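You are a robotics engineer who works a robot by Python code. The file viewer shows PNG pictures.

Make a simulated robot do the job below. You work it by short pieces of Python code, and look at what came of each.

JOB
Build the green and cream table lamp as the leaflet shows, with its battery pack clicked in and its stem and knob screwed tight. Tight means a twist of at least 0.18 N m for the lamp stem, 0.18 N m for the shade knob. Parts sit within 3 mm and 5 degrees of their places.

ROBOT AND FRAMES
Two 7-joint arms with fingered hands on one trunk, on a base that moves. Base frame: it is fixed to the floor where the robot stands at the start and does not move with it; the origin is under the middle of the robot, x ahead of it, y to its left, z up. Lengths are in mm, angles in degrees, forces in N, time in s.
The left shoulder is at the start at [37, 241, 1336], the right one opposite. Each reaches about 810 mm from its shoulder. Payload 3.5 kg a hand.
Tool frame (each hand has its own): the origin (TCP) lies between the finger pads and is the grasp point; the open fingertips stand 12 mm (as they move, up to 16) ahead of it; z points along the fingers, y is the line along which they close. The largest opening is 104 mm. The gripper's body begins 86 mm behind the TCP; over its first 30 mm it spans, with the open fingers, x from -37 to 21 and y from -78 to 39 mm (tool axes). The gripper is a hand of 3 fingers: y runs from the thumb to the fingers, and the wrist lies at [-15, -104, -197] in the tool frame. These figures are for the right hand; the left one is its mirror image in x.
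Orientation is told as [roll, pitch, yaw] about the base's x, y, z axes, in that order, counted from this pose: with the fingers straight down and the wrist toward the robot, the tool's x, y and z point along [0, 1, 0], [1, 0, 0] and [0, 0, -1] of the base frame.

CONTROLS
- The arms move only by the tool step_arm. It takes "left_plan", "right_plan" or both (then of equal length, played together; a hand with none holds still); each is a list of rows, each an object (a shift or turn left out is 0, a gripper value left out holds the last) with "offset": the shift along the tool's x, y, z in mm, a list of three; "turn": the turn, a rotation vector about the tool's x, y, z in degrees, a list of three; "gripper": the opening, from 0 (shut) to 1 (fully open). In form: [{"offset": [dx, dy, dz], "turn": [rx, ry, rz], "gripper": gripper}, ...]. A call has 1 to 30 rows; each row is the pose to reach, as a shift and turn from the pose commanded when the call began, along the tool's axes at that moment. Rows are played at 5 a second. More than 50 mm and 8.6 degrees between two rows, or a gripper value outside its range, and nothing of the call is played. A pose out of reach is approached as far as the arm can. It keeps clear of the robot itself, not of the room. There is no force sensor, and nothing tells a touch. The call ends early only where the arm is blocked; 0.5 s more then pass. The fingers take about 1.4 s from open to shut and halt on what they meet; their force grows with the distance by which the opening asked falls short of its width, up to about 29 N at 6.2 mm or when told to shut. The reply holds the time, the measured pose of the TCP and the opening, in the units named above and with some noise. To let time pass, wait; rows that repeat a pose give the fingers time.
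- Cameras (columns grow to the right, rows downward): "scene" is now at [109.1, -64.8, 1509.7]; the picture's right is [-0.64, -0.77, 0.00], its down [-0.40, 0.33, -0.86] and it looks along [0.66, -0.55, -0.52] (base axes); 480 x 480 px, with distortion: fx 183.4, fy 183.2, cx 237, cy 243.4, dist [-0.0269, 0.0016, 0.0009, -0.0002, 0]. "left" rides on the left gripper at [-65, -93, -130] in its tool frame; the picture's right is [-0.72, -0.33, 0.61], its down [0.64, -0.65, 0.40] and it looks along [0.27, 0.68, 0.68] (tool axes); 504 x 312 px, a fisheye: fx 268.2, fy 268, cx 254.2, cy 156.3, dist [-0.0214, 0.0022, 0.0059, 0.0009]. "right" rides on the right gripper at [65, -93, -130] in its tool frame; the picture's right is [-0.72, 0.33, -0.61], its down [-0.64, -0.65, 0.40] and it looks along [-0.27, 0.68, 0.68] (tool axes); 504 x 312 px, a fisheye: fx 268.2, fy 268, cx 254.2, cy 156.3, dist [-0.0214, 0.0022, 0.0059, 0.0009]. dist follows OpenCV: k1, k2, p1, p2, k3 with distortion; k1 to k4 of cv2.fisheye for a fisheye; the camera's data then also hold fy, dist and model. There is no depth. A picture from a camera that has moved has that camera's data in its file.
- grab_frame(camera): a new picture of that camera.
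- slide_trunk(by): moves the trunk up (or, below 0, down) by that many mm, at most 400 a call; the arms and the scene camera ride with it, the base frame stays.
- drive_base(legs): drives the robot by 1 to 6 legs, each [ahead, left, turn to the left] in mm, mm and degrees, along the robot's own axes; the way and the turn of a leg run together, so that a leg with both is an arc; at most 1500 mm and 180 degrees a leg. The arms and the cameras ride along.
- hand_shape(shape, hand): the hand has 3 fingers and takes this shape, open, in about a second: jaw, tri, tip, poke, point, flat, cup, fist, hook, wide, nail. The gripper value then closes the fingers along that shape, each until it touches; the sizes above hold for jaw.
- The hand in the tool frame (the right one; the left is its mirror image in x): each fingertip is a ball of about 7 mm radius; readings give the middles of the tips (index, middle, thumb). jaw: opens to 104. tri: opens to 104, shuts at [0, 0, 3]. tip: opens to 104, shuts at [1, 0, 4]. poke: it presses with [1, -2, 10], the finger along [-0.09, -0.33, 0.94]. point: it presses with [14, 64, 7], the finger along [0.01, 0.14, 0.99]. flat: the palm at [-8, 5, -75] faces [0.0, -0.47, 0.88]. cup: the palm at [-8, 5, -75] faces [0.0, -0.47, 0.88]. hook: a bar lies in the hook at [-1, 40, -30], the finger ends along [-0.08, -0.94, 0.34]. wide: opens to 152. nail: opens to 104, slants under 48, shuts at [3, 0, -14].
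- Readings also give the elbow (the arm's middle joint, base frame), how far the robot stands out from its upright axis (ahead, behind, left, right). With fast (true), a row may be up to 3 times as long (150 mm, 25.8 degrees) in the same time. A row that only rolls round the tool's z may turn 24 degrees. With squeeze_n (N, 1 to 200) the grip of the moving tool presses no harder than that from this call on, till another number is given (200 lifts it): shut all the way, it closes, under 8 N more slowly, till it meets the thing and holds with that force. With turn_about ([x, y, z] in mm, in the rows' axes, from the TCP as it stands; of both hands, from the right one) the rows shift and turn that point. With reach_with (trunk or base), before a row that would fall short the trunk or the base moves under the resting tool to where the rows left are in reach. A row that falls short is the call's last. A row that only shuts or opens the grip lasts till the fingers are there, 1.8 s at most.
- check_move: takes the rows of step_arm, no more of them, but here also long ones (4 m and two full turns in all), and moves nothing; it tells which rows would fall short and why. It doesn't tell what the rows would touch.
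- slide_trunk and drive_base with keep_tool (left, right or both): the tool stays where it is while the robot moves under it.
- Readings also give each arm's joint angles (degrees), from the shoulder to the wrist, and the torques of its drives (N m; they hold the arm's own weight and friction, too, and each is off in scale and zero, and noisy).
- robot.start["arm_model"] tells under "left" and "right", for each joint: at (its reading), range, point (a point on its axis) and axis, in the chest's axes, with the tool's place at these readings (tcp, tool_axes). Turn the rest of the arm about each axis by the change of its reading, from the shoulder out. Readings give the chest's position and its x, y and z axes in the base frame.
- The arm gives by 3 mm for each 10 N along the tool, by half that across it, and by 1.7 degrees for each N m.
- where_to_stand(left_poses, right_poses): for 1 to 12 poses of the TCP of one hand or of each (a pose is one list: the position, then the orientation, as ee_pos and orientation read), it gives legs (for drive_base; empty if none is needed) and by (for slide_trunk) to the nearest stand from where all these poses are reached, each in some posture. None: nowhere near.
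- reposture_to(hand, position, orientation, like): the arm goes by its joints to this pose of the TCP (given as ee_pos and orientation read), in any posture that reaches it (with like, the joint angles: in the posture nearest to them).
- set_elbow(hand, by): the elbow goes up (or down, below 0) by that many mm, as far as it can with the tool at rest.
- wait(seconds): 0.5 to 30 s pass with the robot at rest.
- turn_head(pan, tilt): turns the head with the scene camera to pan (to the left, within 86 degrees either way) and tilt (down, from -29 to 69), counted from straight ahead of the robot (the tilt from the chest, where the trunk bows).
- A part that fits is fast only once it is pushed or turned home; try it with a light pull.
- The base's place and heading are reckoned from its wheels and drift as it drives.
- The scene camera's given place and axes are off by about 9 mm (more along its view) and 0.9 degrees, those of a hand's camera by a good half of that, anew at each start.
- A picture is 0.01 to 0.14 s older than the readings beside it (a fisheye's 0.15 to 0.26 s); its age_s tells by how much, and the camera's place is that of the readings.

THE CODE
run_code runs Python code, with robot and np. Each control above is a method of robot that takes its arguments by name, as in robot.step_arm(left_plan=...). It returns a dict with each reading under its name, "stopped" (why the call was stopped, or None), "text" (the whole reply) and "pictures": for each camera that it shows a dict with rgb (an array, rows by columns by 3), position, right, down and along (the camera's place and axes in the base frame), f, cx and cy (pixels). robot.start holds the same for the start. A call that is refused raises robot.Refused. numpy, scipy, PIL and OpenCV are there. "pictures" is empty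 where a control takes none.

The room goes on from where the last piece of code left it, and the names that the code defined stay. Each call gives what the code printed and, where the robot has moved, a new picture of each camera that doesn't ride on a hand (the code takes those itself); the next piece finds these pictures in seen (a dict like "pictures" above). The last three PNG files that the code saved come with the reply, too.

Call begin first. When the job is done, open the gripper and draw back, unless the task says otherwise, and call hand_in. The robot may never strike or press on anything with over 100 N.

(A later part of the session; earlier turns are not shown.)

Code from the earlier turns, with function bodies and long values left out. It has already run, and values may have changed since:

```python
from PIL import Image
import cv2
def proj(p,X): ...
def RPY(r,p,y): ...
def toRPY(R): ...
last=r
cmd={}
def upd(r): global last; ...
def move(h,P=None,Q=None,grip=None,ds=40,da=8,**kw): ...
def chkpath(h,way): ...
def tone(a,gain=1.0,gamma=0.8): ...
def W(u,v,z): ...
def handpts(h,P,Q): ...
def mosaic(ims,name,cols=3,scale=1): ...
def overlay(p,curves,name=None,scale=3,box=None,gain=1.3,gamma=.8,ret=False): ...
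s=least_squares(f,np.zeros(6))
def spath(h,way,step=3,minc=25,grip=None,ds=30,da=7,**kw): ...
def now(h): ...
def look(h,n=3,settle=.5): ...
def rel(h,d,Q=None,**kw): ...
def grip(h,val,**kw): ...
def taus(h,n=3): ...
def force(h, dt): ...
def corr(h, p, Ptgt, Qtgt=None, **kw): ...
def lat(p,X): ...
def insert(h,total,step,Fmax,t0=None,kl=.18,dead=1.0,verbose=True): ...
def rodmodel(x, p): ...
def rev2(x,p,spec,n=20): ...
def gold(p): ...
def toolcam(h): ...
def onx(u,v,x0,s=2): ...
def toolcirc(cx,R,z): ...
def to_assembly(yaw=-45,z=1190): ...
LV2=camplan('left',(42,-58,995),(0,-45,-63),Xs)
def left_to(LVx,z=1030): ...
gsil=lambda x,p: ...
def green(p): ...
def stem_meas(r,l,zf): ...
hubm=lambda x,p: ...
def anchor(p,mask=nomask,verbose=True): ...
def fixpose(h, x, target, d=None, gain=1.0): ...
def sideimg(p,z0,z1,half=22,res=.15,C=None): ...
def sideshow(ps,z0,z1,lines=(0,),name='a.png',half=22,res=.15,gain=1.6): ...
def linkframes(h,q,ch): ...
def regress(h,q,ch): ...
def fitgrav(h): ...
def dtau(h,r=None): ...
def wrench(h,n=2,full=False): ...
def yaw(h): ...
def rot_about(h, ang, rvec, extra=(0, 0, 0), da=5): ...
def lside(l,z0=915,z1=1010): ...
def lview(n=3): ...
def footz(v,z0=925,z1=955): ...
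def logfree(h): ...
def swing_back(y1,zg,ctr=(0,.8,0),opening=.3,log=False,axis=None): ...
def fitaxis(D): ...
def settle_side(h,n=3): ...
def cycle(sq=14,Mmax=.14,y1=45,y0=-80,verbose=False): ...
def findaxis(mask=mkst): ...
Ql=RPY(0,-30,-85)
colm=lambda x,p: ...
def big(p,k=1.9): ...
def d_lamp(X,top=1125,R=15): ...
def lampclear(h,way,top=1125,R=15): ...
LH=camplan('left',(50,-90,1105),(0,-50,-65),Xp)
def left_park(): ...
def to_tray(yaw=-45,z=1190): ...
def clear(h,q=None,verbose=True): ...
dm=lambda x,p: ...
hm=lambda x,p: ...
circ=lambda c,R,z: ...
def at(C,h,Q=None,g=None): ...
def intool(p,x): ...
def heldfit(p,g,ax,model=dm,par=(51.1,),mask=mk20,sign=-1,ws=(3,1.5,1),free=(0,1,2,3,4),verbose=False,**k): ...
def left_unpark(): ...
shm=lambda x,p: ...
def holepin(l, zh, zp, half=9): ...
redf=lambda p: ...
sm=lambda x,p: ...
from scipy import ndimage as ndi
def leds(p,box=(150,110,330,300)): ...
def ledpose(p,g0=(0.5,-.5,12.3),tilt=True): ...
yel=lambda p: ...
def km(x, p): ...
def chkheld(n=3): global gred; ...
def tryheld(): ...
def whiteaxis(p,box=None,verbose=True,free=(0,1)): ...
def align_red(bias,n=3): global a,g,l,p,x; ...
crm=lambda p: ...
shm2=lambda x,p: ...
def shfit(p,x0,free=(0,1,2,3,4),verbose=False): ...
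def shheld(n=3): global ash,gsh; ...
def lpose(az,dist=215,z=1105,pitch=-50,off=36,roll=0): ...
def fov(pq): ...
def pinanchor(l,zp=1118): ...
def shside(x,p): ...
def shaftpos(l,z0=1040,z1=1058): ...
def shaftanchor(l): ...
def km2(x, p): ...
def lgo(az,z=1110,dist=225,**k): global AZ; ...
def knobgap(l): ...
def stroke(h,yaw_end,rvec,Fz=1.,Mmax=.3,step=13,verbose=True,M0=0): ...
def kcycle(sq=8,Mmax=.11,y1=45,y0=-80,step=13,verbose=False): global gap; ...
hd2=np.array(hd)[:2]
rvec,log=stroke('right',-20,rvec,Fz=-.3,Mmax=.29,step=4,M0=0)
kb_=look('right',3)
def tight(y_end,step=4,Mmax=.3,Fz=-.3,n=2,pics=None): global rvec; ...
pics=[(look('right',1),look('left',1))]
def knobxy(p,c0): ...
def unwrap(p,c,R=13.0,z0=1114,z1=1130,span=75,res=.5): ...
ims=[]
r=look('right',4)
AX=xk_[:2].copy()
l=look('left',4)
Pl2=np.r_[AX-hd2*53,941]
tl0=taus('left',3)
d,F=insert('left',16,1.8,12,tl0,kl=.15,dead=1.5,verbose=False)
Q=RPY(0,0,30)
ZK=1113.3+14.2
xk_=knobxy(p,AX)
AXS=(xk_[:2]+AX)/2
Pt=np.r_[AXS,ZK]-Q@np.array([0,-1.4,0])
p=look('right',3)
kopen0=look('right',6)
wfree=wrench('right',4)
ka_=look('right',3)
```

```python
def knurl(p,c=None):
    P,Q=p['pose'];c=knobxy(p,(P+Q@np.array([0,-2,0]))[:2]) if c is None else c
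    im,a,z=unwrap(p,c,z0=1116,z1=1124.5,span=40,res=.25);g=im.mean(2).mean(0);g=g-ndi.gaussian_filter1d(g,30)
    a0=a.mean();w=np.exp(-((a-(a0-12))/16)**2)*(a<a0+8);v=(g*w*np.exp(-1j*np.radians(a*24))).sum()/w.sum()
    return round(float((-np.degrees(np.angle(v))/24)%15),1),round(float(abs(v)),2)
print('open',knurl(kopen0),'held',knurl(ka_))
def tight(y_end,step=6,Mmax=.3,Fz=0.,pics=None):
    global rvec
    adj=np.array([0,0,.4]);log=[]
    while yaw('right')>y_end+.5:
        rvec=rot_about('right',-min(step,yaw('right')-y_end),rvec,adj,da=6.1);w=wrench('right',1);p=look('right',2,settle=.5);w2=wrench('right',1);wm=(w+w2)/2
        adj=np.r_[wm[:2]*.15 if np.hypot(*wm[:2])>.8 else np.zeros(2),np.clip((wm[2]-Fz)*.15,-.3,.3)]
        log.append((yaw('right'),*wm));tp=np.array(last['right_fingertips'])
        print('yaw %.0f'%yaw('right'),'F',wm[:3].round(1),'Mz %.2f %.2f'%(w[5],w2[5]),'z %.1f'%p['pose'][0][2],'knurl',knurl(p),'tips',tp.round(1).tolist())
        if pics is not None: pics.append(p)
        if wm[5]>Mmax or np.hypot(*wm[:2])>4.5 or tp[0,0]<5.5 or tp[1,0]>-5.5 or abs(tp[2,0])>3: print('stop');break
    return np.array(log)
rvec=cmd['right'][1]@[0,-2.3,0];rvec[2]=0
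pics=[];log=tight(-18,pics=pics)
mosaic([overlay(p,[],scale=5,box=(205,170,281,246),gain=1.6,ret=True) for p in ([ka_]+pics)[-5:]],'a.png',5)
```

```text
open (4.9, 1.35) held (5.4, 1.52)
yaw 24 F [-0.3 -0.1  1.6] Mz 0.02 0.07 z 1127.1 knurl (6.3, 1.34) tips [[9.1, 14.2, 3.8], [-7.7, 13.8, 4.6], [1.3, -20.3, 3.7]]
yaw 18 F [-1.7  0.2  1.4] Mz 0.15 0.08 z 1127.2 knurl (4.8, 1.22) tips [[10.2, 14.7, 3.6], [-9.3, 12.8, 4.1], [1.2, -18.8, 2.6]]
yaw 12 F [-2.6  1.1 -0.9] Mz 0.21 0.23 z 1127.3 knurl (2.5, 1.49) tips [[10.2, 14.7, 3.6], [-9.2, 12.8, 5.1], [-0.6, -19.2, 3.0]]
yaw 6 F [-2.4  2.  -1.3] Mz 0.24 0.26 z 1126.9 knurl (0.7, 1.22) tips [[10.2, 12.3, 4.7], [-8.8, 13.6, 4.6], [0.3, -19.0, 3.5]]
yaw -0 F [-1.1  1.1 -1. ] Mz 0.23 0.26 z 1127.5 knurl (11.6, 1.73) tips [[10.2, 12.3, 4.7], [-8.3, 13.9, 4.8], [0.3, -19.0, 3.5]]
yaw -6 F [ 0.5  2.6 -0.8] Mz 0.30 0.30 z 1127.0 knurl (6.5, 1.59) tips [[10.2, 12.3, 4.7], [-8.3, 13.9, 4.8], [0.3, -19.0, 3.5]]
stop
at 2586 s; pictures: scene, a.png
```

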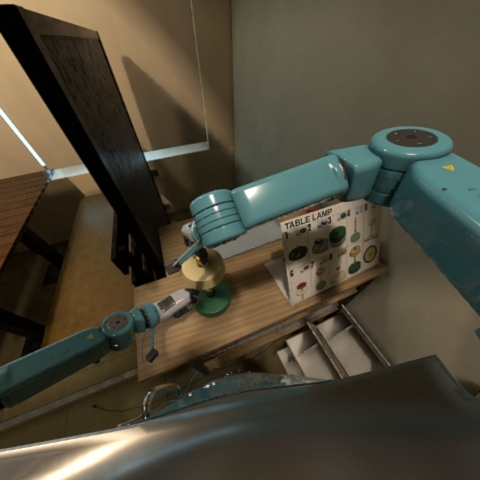

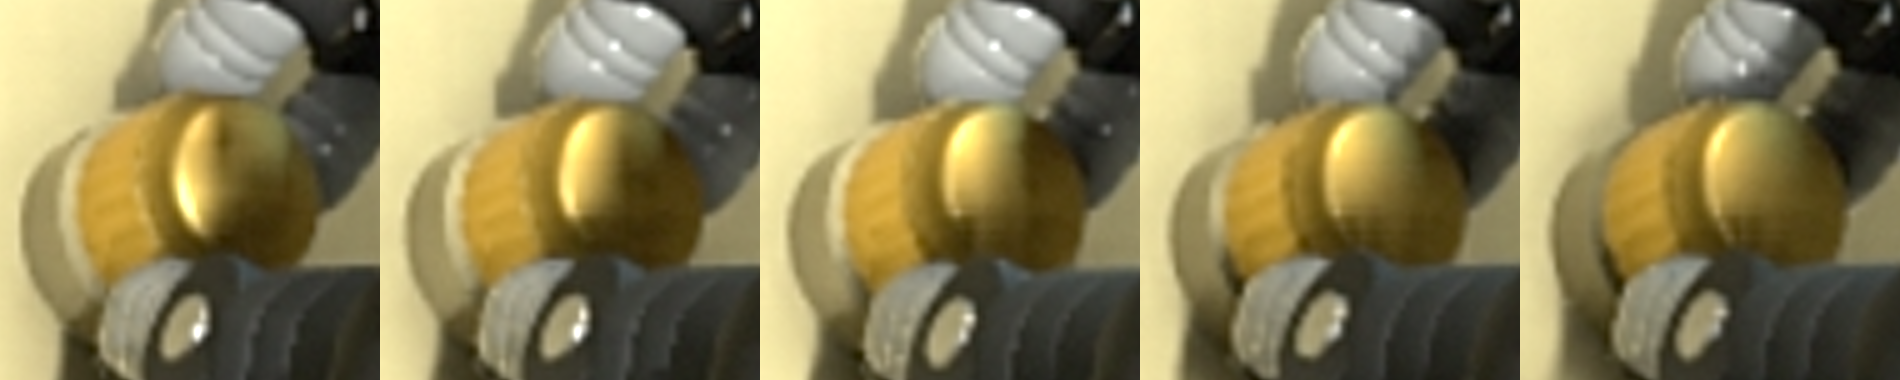

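```python
ws=np.array([wrench('right',1) for _ in range(5)]);print('held',ws.mean(0).round(2),ws[:,5].round(2))
print('left',force('left',taus('left',2)-tl0))
th=taus('right',3)
grip('right',0,squeeze_n=9);print(wrench('right',2).round(2))
grip('right',0,squeeze_n=4);print(wrench('right',2).round(2))
for v in (.27,.37):
    grip('right',v);w=wrench('right',2);print(w.round(2))
    if np.hypot(*w[:2])>5: print('force!');break
ws=np.array([wrench('right',1) for _ in range(4)]);print('free',ws.mean(0).round(3))
print('dtau',(th-taus('right',3)).round(2))
kopen1=look('right',6);print('knurl now',knurl(kopen1),'knob',knobxy(kopen1,AXS)[:2],'left',force('left',taus('left',2)-tl0))
overlay(kopen1,[],'a.png',scale=8,box=(190,150,300,260),gain=1.6)
```

```text
held [ 0.67  3.13 -1.01  0.01  0.    0.29] [0.33 0.28 0.29 0.27 0.28]
left [ 0.69  2.17 12.58]
right opening 16.0 [[7.6, 14.4, 3.4], [-8.1, 14.5, 5.8], [0.6, -19.5, 3.3]]
[ 0.38  2.44 -0.13  0.01 -0.01  0.18]
right opening 16.7 [[8.6, 14.7, 3.1], [-7.9, 14.0, 4.6], [0.0, -20.1, 3.6]]
[ 0.37  0.93  1.37  0.02 -0.02  0.1 ]
right opening 25.9 [[8.9, 22.0, 3.9], [-9.1, 20.9, 3.5], [-0.2, -22.9, 3.8]]
[-0.22  0.02  0.14 -0.01 -0.01 -0.01]
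right opening 33.8 [[9.3, 25.6, 3.8], [-8.0, 26.1, 4.9], [0.6, -27.4, 3.6]]
[-0.21 -0.09  0.28  0.    0.01 -0.  ]
free [-0.06 -0.08  0.07  0.    0.01 -0.  ]
dtau [ 0.51  1.52 -0.34 -0.98 -0.11 -0.71  0.13]
knurl now (6.4, 1.96) knob [ 565.66 -584.37] left [ 0.5   2.35 12.55]
at 2608 s; pictures: scene, a.png
```

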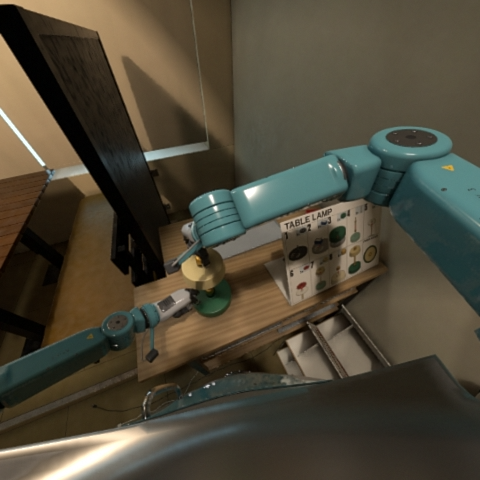

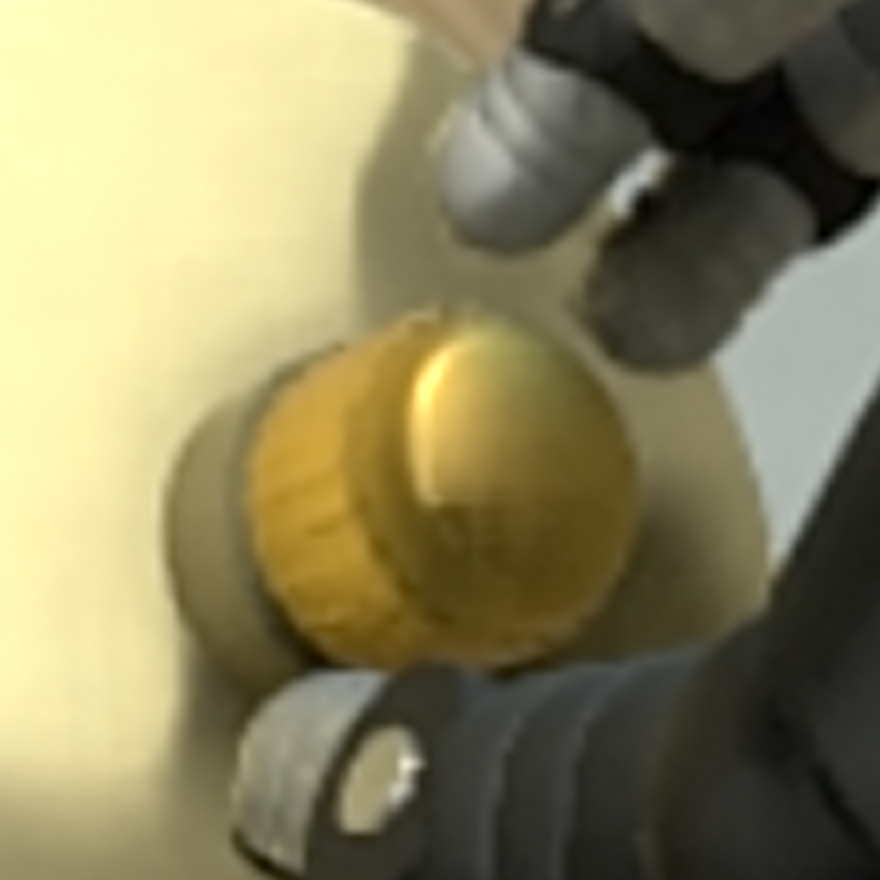

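```python
grip('right',.45)
rel('right',[0,0,60],ds=12)
for i in range(4): rel('left',[0,0,2.5],tol=30)
rel('left',[0,3,8],tol=30,ds=4)
rel('left',np.r_[-hd2*55,12],ds=15)
r=look('right',4);xk_=knobxy(r,AXS);AX=xk_[:2].copy();print(AX)
spath('left',[(W(140,-135,975),RPY(0,-30,-60)),LV2],minc=10,ds=20,da=5)
lf1=look('left',5)
spath('left',[LH],minc=10,ds=20,da=5);AZ=-78
lf2=look('left',5)
sideshow([lf1],872,1000,lines=(0,),name='a.png',half=95,res=.16,gain=2)
sideshow([lf2],1035,1145,lines=(0,),name='b.png',half=72,res=.13,gain=1.7)
```

```text
right opening 43.1 [[9.0, 30.9, 3.7], [-8.3, 29.7, 4.4], [0.0, -30.7, 3.7]]
[ 565.94 -583.44]
left clear leaf arm/hand 482 308  partition arm/hand 199 59 lamp arm 201 tcp [ 193.98 -131.43  967.88] elbow [ -76.93  229.68 1180.93] shoulder [-153.52    2.55 1366.2 ]
left clear leaf arm/hand 457 274  partition arm/hand 186 76 lamp arm 170 tcp [ 201.4  -169.61 1090.55] elbow [ -69.44  239.97 1198.83] shoulder [-153.85    1.52 1365.5 ]
image right = [-0.97 -0.25]
image right = [-0.96 -0.29]
at 2623 s; pictures: scene, a.png, b.png
```

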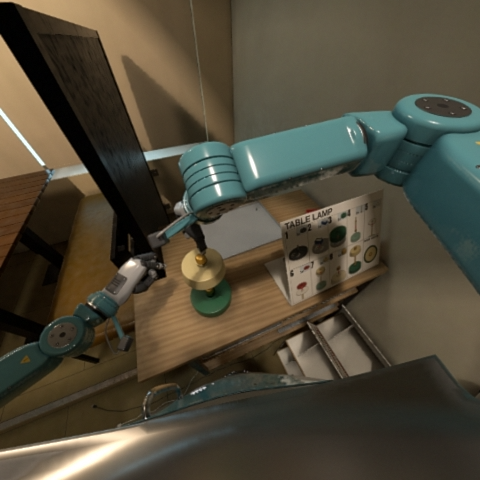

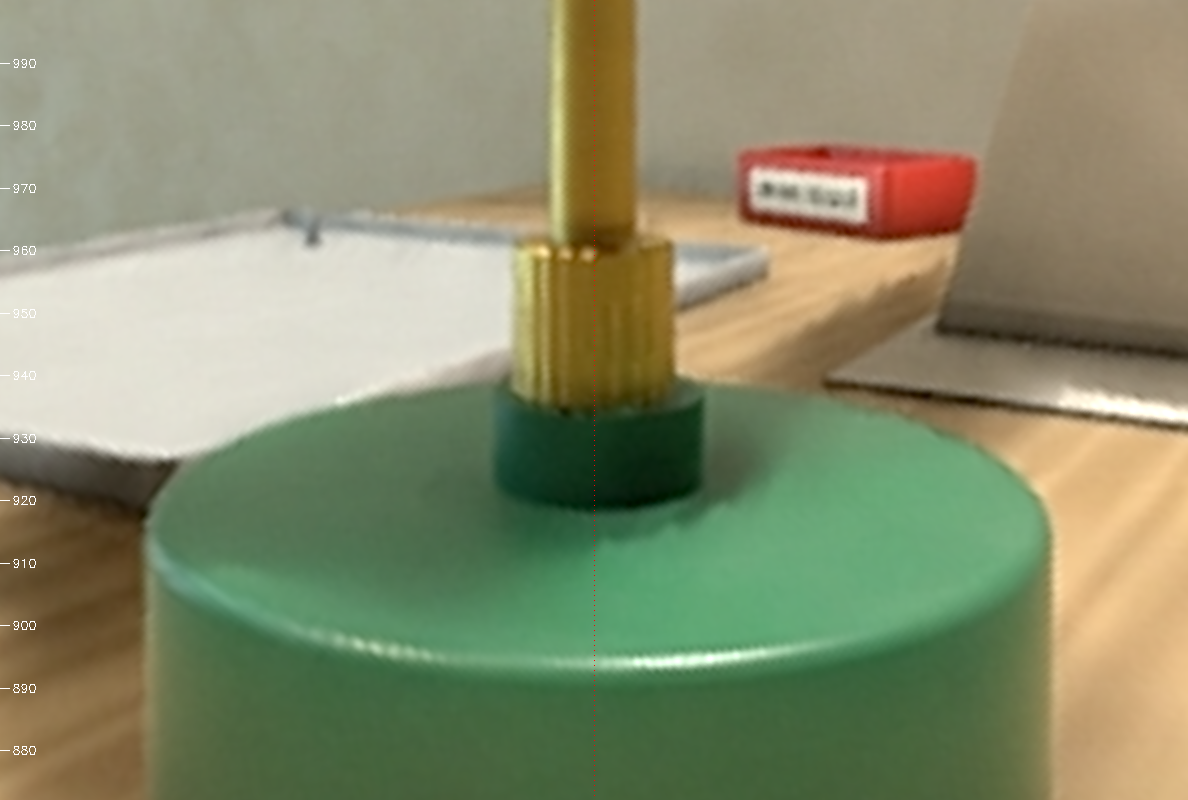

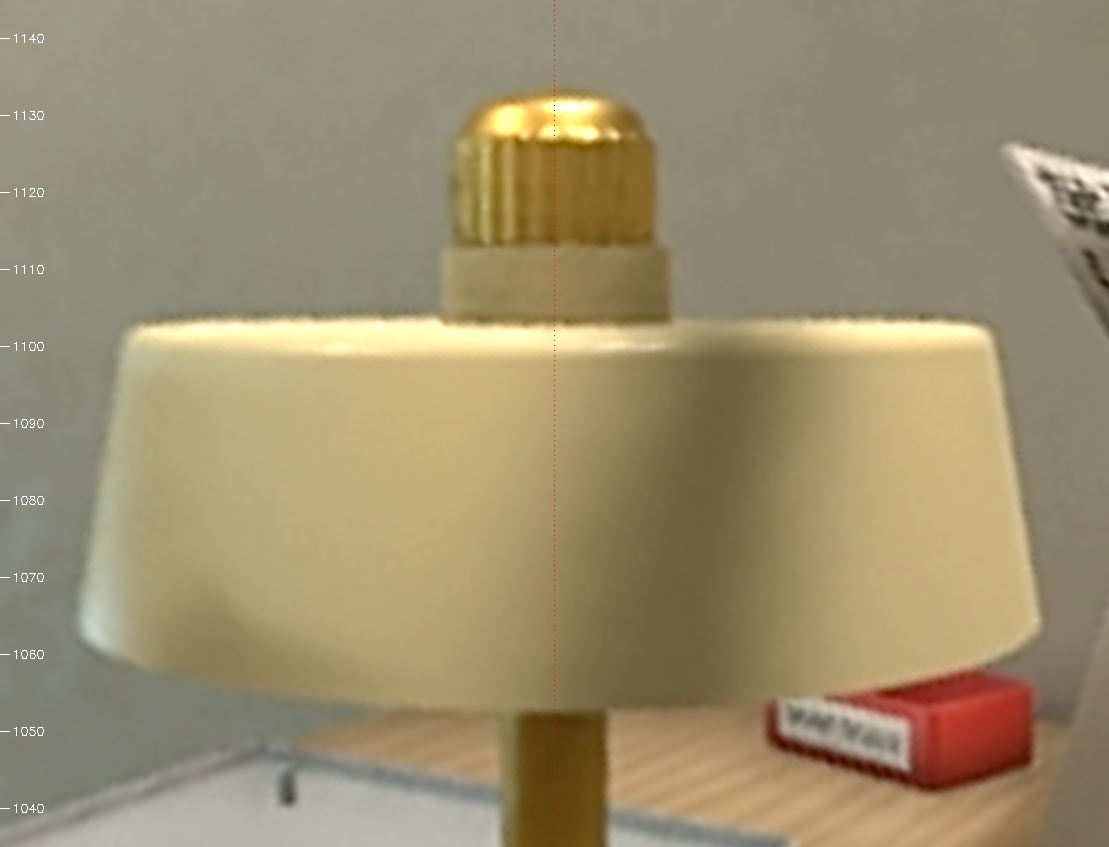

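```python
spath('right',[(cmd['right'][0]+[0,0,30],cmd['right'][1]),(W(290,-420,1230),RPY(0,0,-45))],ds=20,da=5)
grip('right',1)
spath('left',[LV2,(W(190,-115,1030),RPY(0,0,-40)),(W(150,-50,1200),RPY(0,0,-35))],minc=10)
upd(robot.hand_shape(shape='jaw',hand='left'));print(last['left_opening'],last['left_fingertips'])
upd(robot.wait(seconds=3))
clear('left');clear('right')
print('hands to lamp',[round(min(d_lamp(x,1135,72) for x in handpts(h,*now(h)))) for h in ('left','right')])
r=look('right',2);l=look('left',2)
mosaic([tone(big(r),1.3,.8),tone(big(l),1.3,.8)],'a.png',2)
s=robot.grab_frame(camera='scene')['pictures']['scene']['rgb']
Image.fromarray(cv2.resize(s[170:400,120:410],None,fx=4,fy=4,interpolation=cv2.INTER_CUBIC)).save('b.png')
```

```text
right clear leaf arm/hand 225 126  partition arm/hand 219 176 lamp arm 243 tcp [ 290.6  -420.06 1230.14] elbow [  11.54 -595.09 1422.27] shoulder [-257.73 -467.36 1367.81]
right opening 103.1 [[8.4, 56.4, 4.3], [-8.4, 58.4, 3.9], [-0.5, -60.1, 1.8]]
Traceback (most recent call last):
  File "code228", line 4, in <module>
    spath('left',[LV2,(W(190,-115,1030),RPY(0,0,-40)),(W(150,-50,1200),RPY(0,0,-35))],minc=10)
    ~~~~~^^^^^^^^^^^^^^^^^^^^^^^^^^^^^^^^^^^^^^^^^^^^^^^^^^^^^^^^^^^^^^^^^^^^^^^^^^^^^^^^^^^^^
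  File "code37", line 4, in spath
    if not t.startswith('every row'): raise RuntimeError(t)
                                      ^^^^^^^^^^^^^^^^^^^^^
RuntimeError: left hand would fall short: row 3 (row 3: joint 4 at its end (1 is at the shoulder); short by 81.0 mm and 2.0 degrees; the last pose is in reach with the trunk moved by -150.0 mm; with reach_with the robot looks for a place from which the rows are in reach)
at 2630 s; pictures: scene
```

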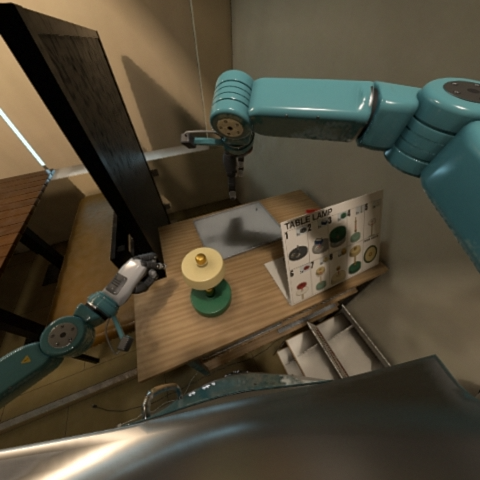

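```python
left_park()
upd(robot.hand_shape(shape='jaw',hand='left'));print(last['left_opening'],last['left_fingertips'])
upd(robot.wait(seconds=3))
clear('left');clear('right')
print('hands to lamp',[round(min(d_lamp(x,1135,72) for x in handpts(h,*now(h)))) for h in ('left','right')])
r=look('right',2);l=look('left',2)
mosaic([tone(big(r),1.3,.8),tone(big(l),1.3,.8)],'a.png',2)
s=robot.grab_frame(camera='scene')['pictures']['scene']['rgb']
Image.fromarray(cv2.resize(s[170:400,120:410],None,fx=4,fy=4,interpolation=cv2.INTER_CUBIC)).save('b.png')
```

```text
left clear leaf arm/hand 498 390  partition arm/hand 176 50 lamp arm 288 tcp [ 174.68  -72.04 1218.18] elbow [  31.78  238.97 1329.12] shoulder [-153.63    2.21 1365.68]
92.0 [[-2.9, 52.3, 3.9], [10.8, 50.9, 4.6], [-0.4, -56.9, 0.8]]
left clear leaf arm/hand 498 389  partition arm/hand 175 51 lamp arm 287 tcp [ 174.44  -72.75 1217.49] elbow [  32.31  238.47 1328.8 ] shoulder [-153.48    2.04 1365.6 ]
right clear leaf arm/hand 223 125  partition arm/hand 220 176 lamp arm 242 tcp [ 290.93 -420.43 1229.15] elbow [  11.51 -595.79 1420.48] shoulder [-257.45 -467.59 1365.6 ]
hands to lamp [134, 109]
at 2647 s; pictures: scene, a.png, b.png
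```

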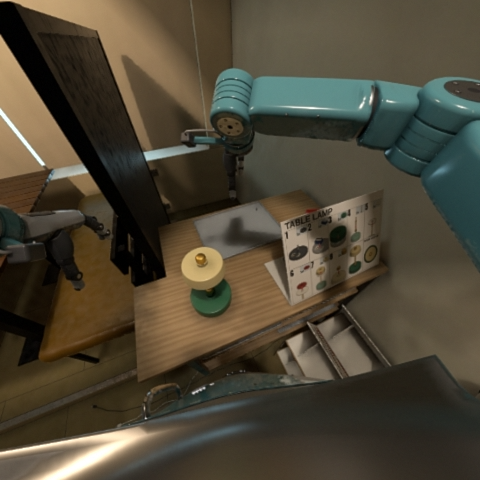

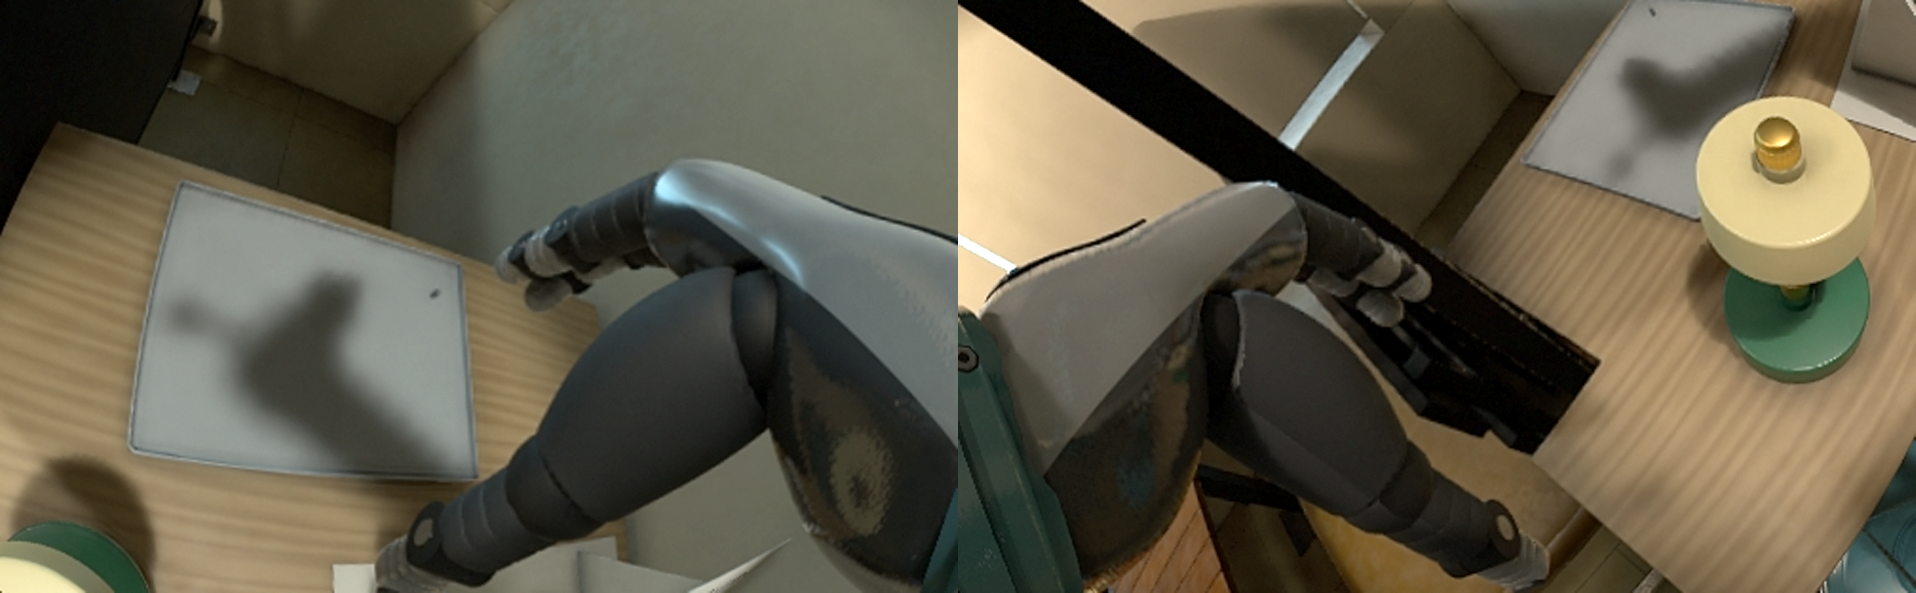

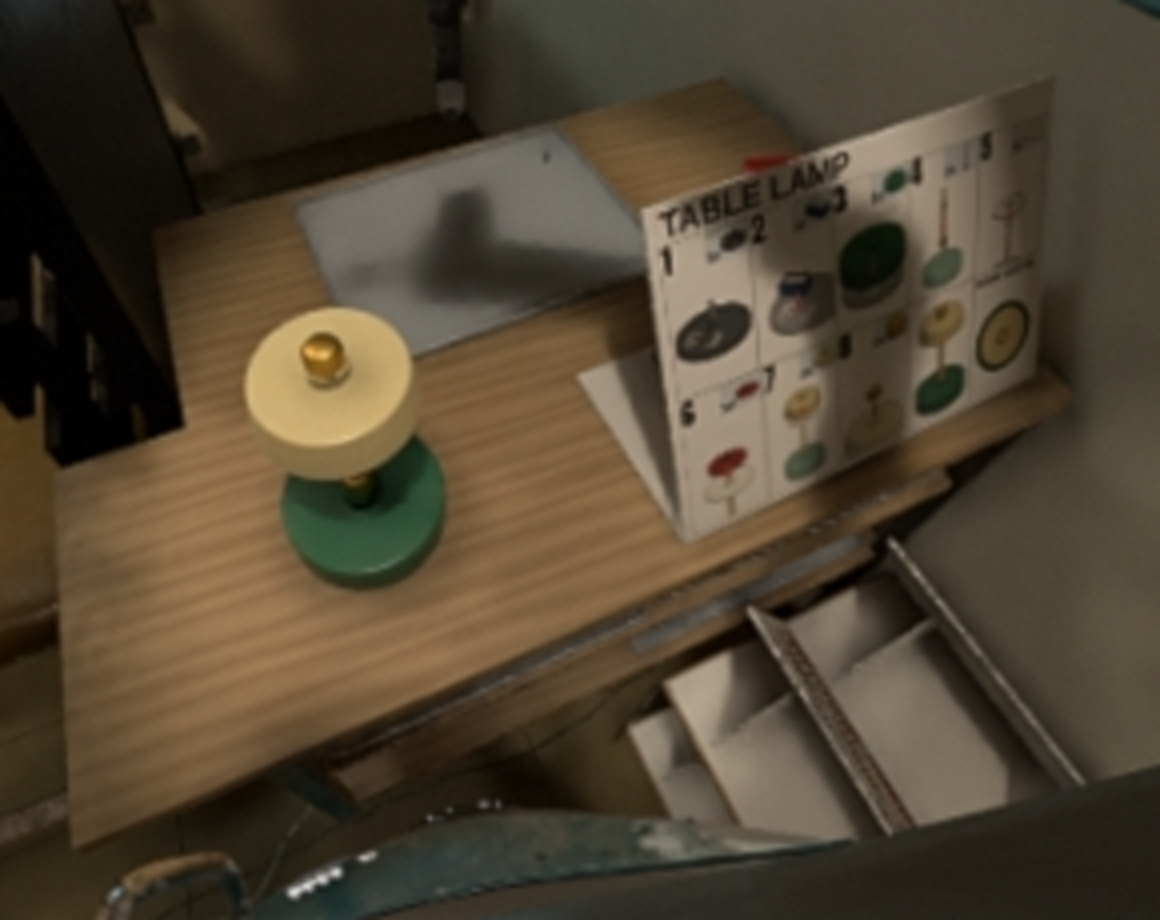

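Request:
hand_in()

```text
Handed in.
```

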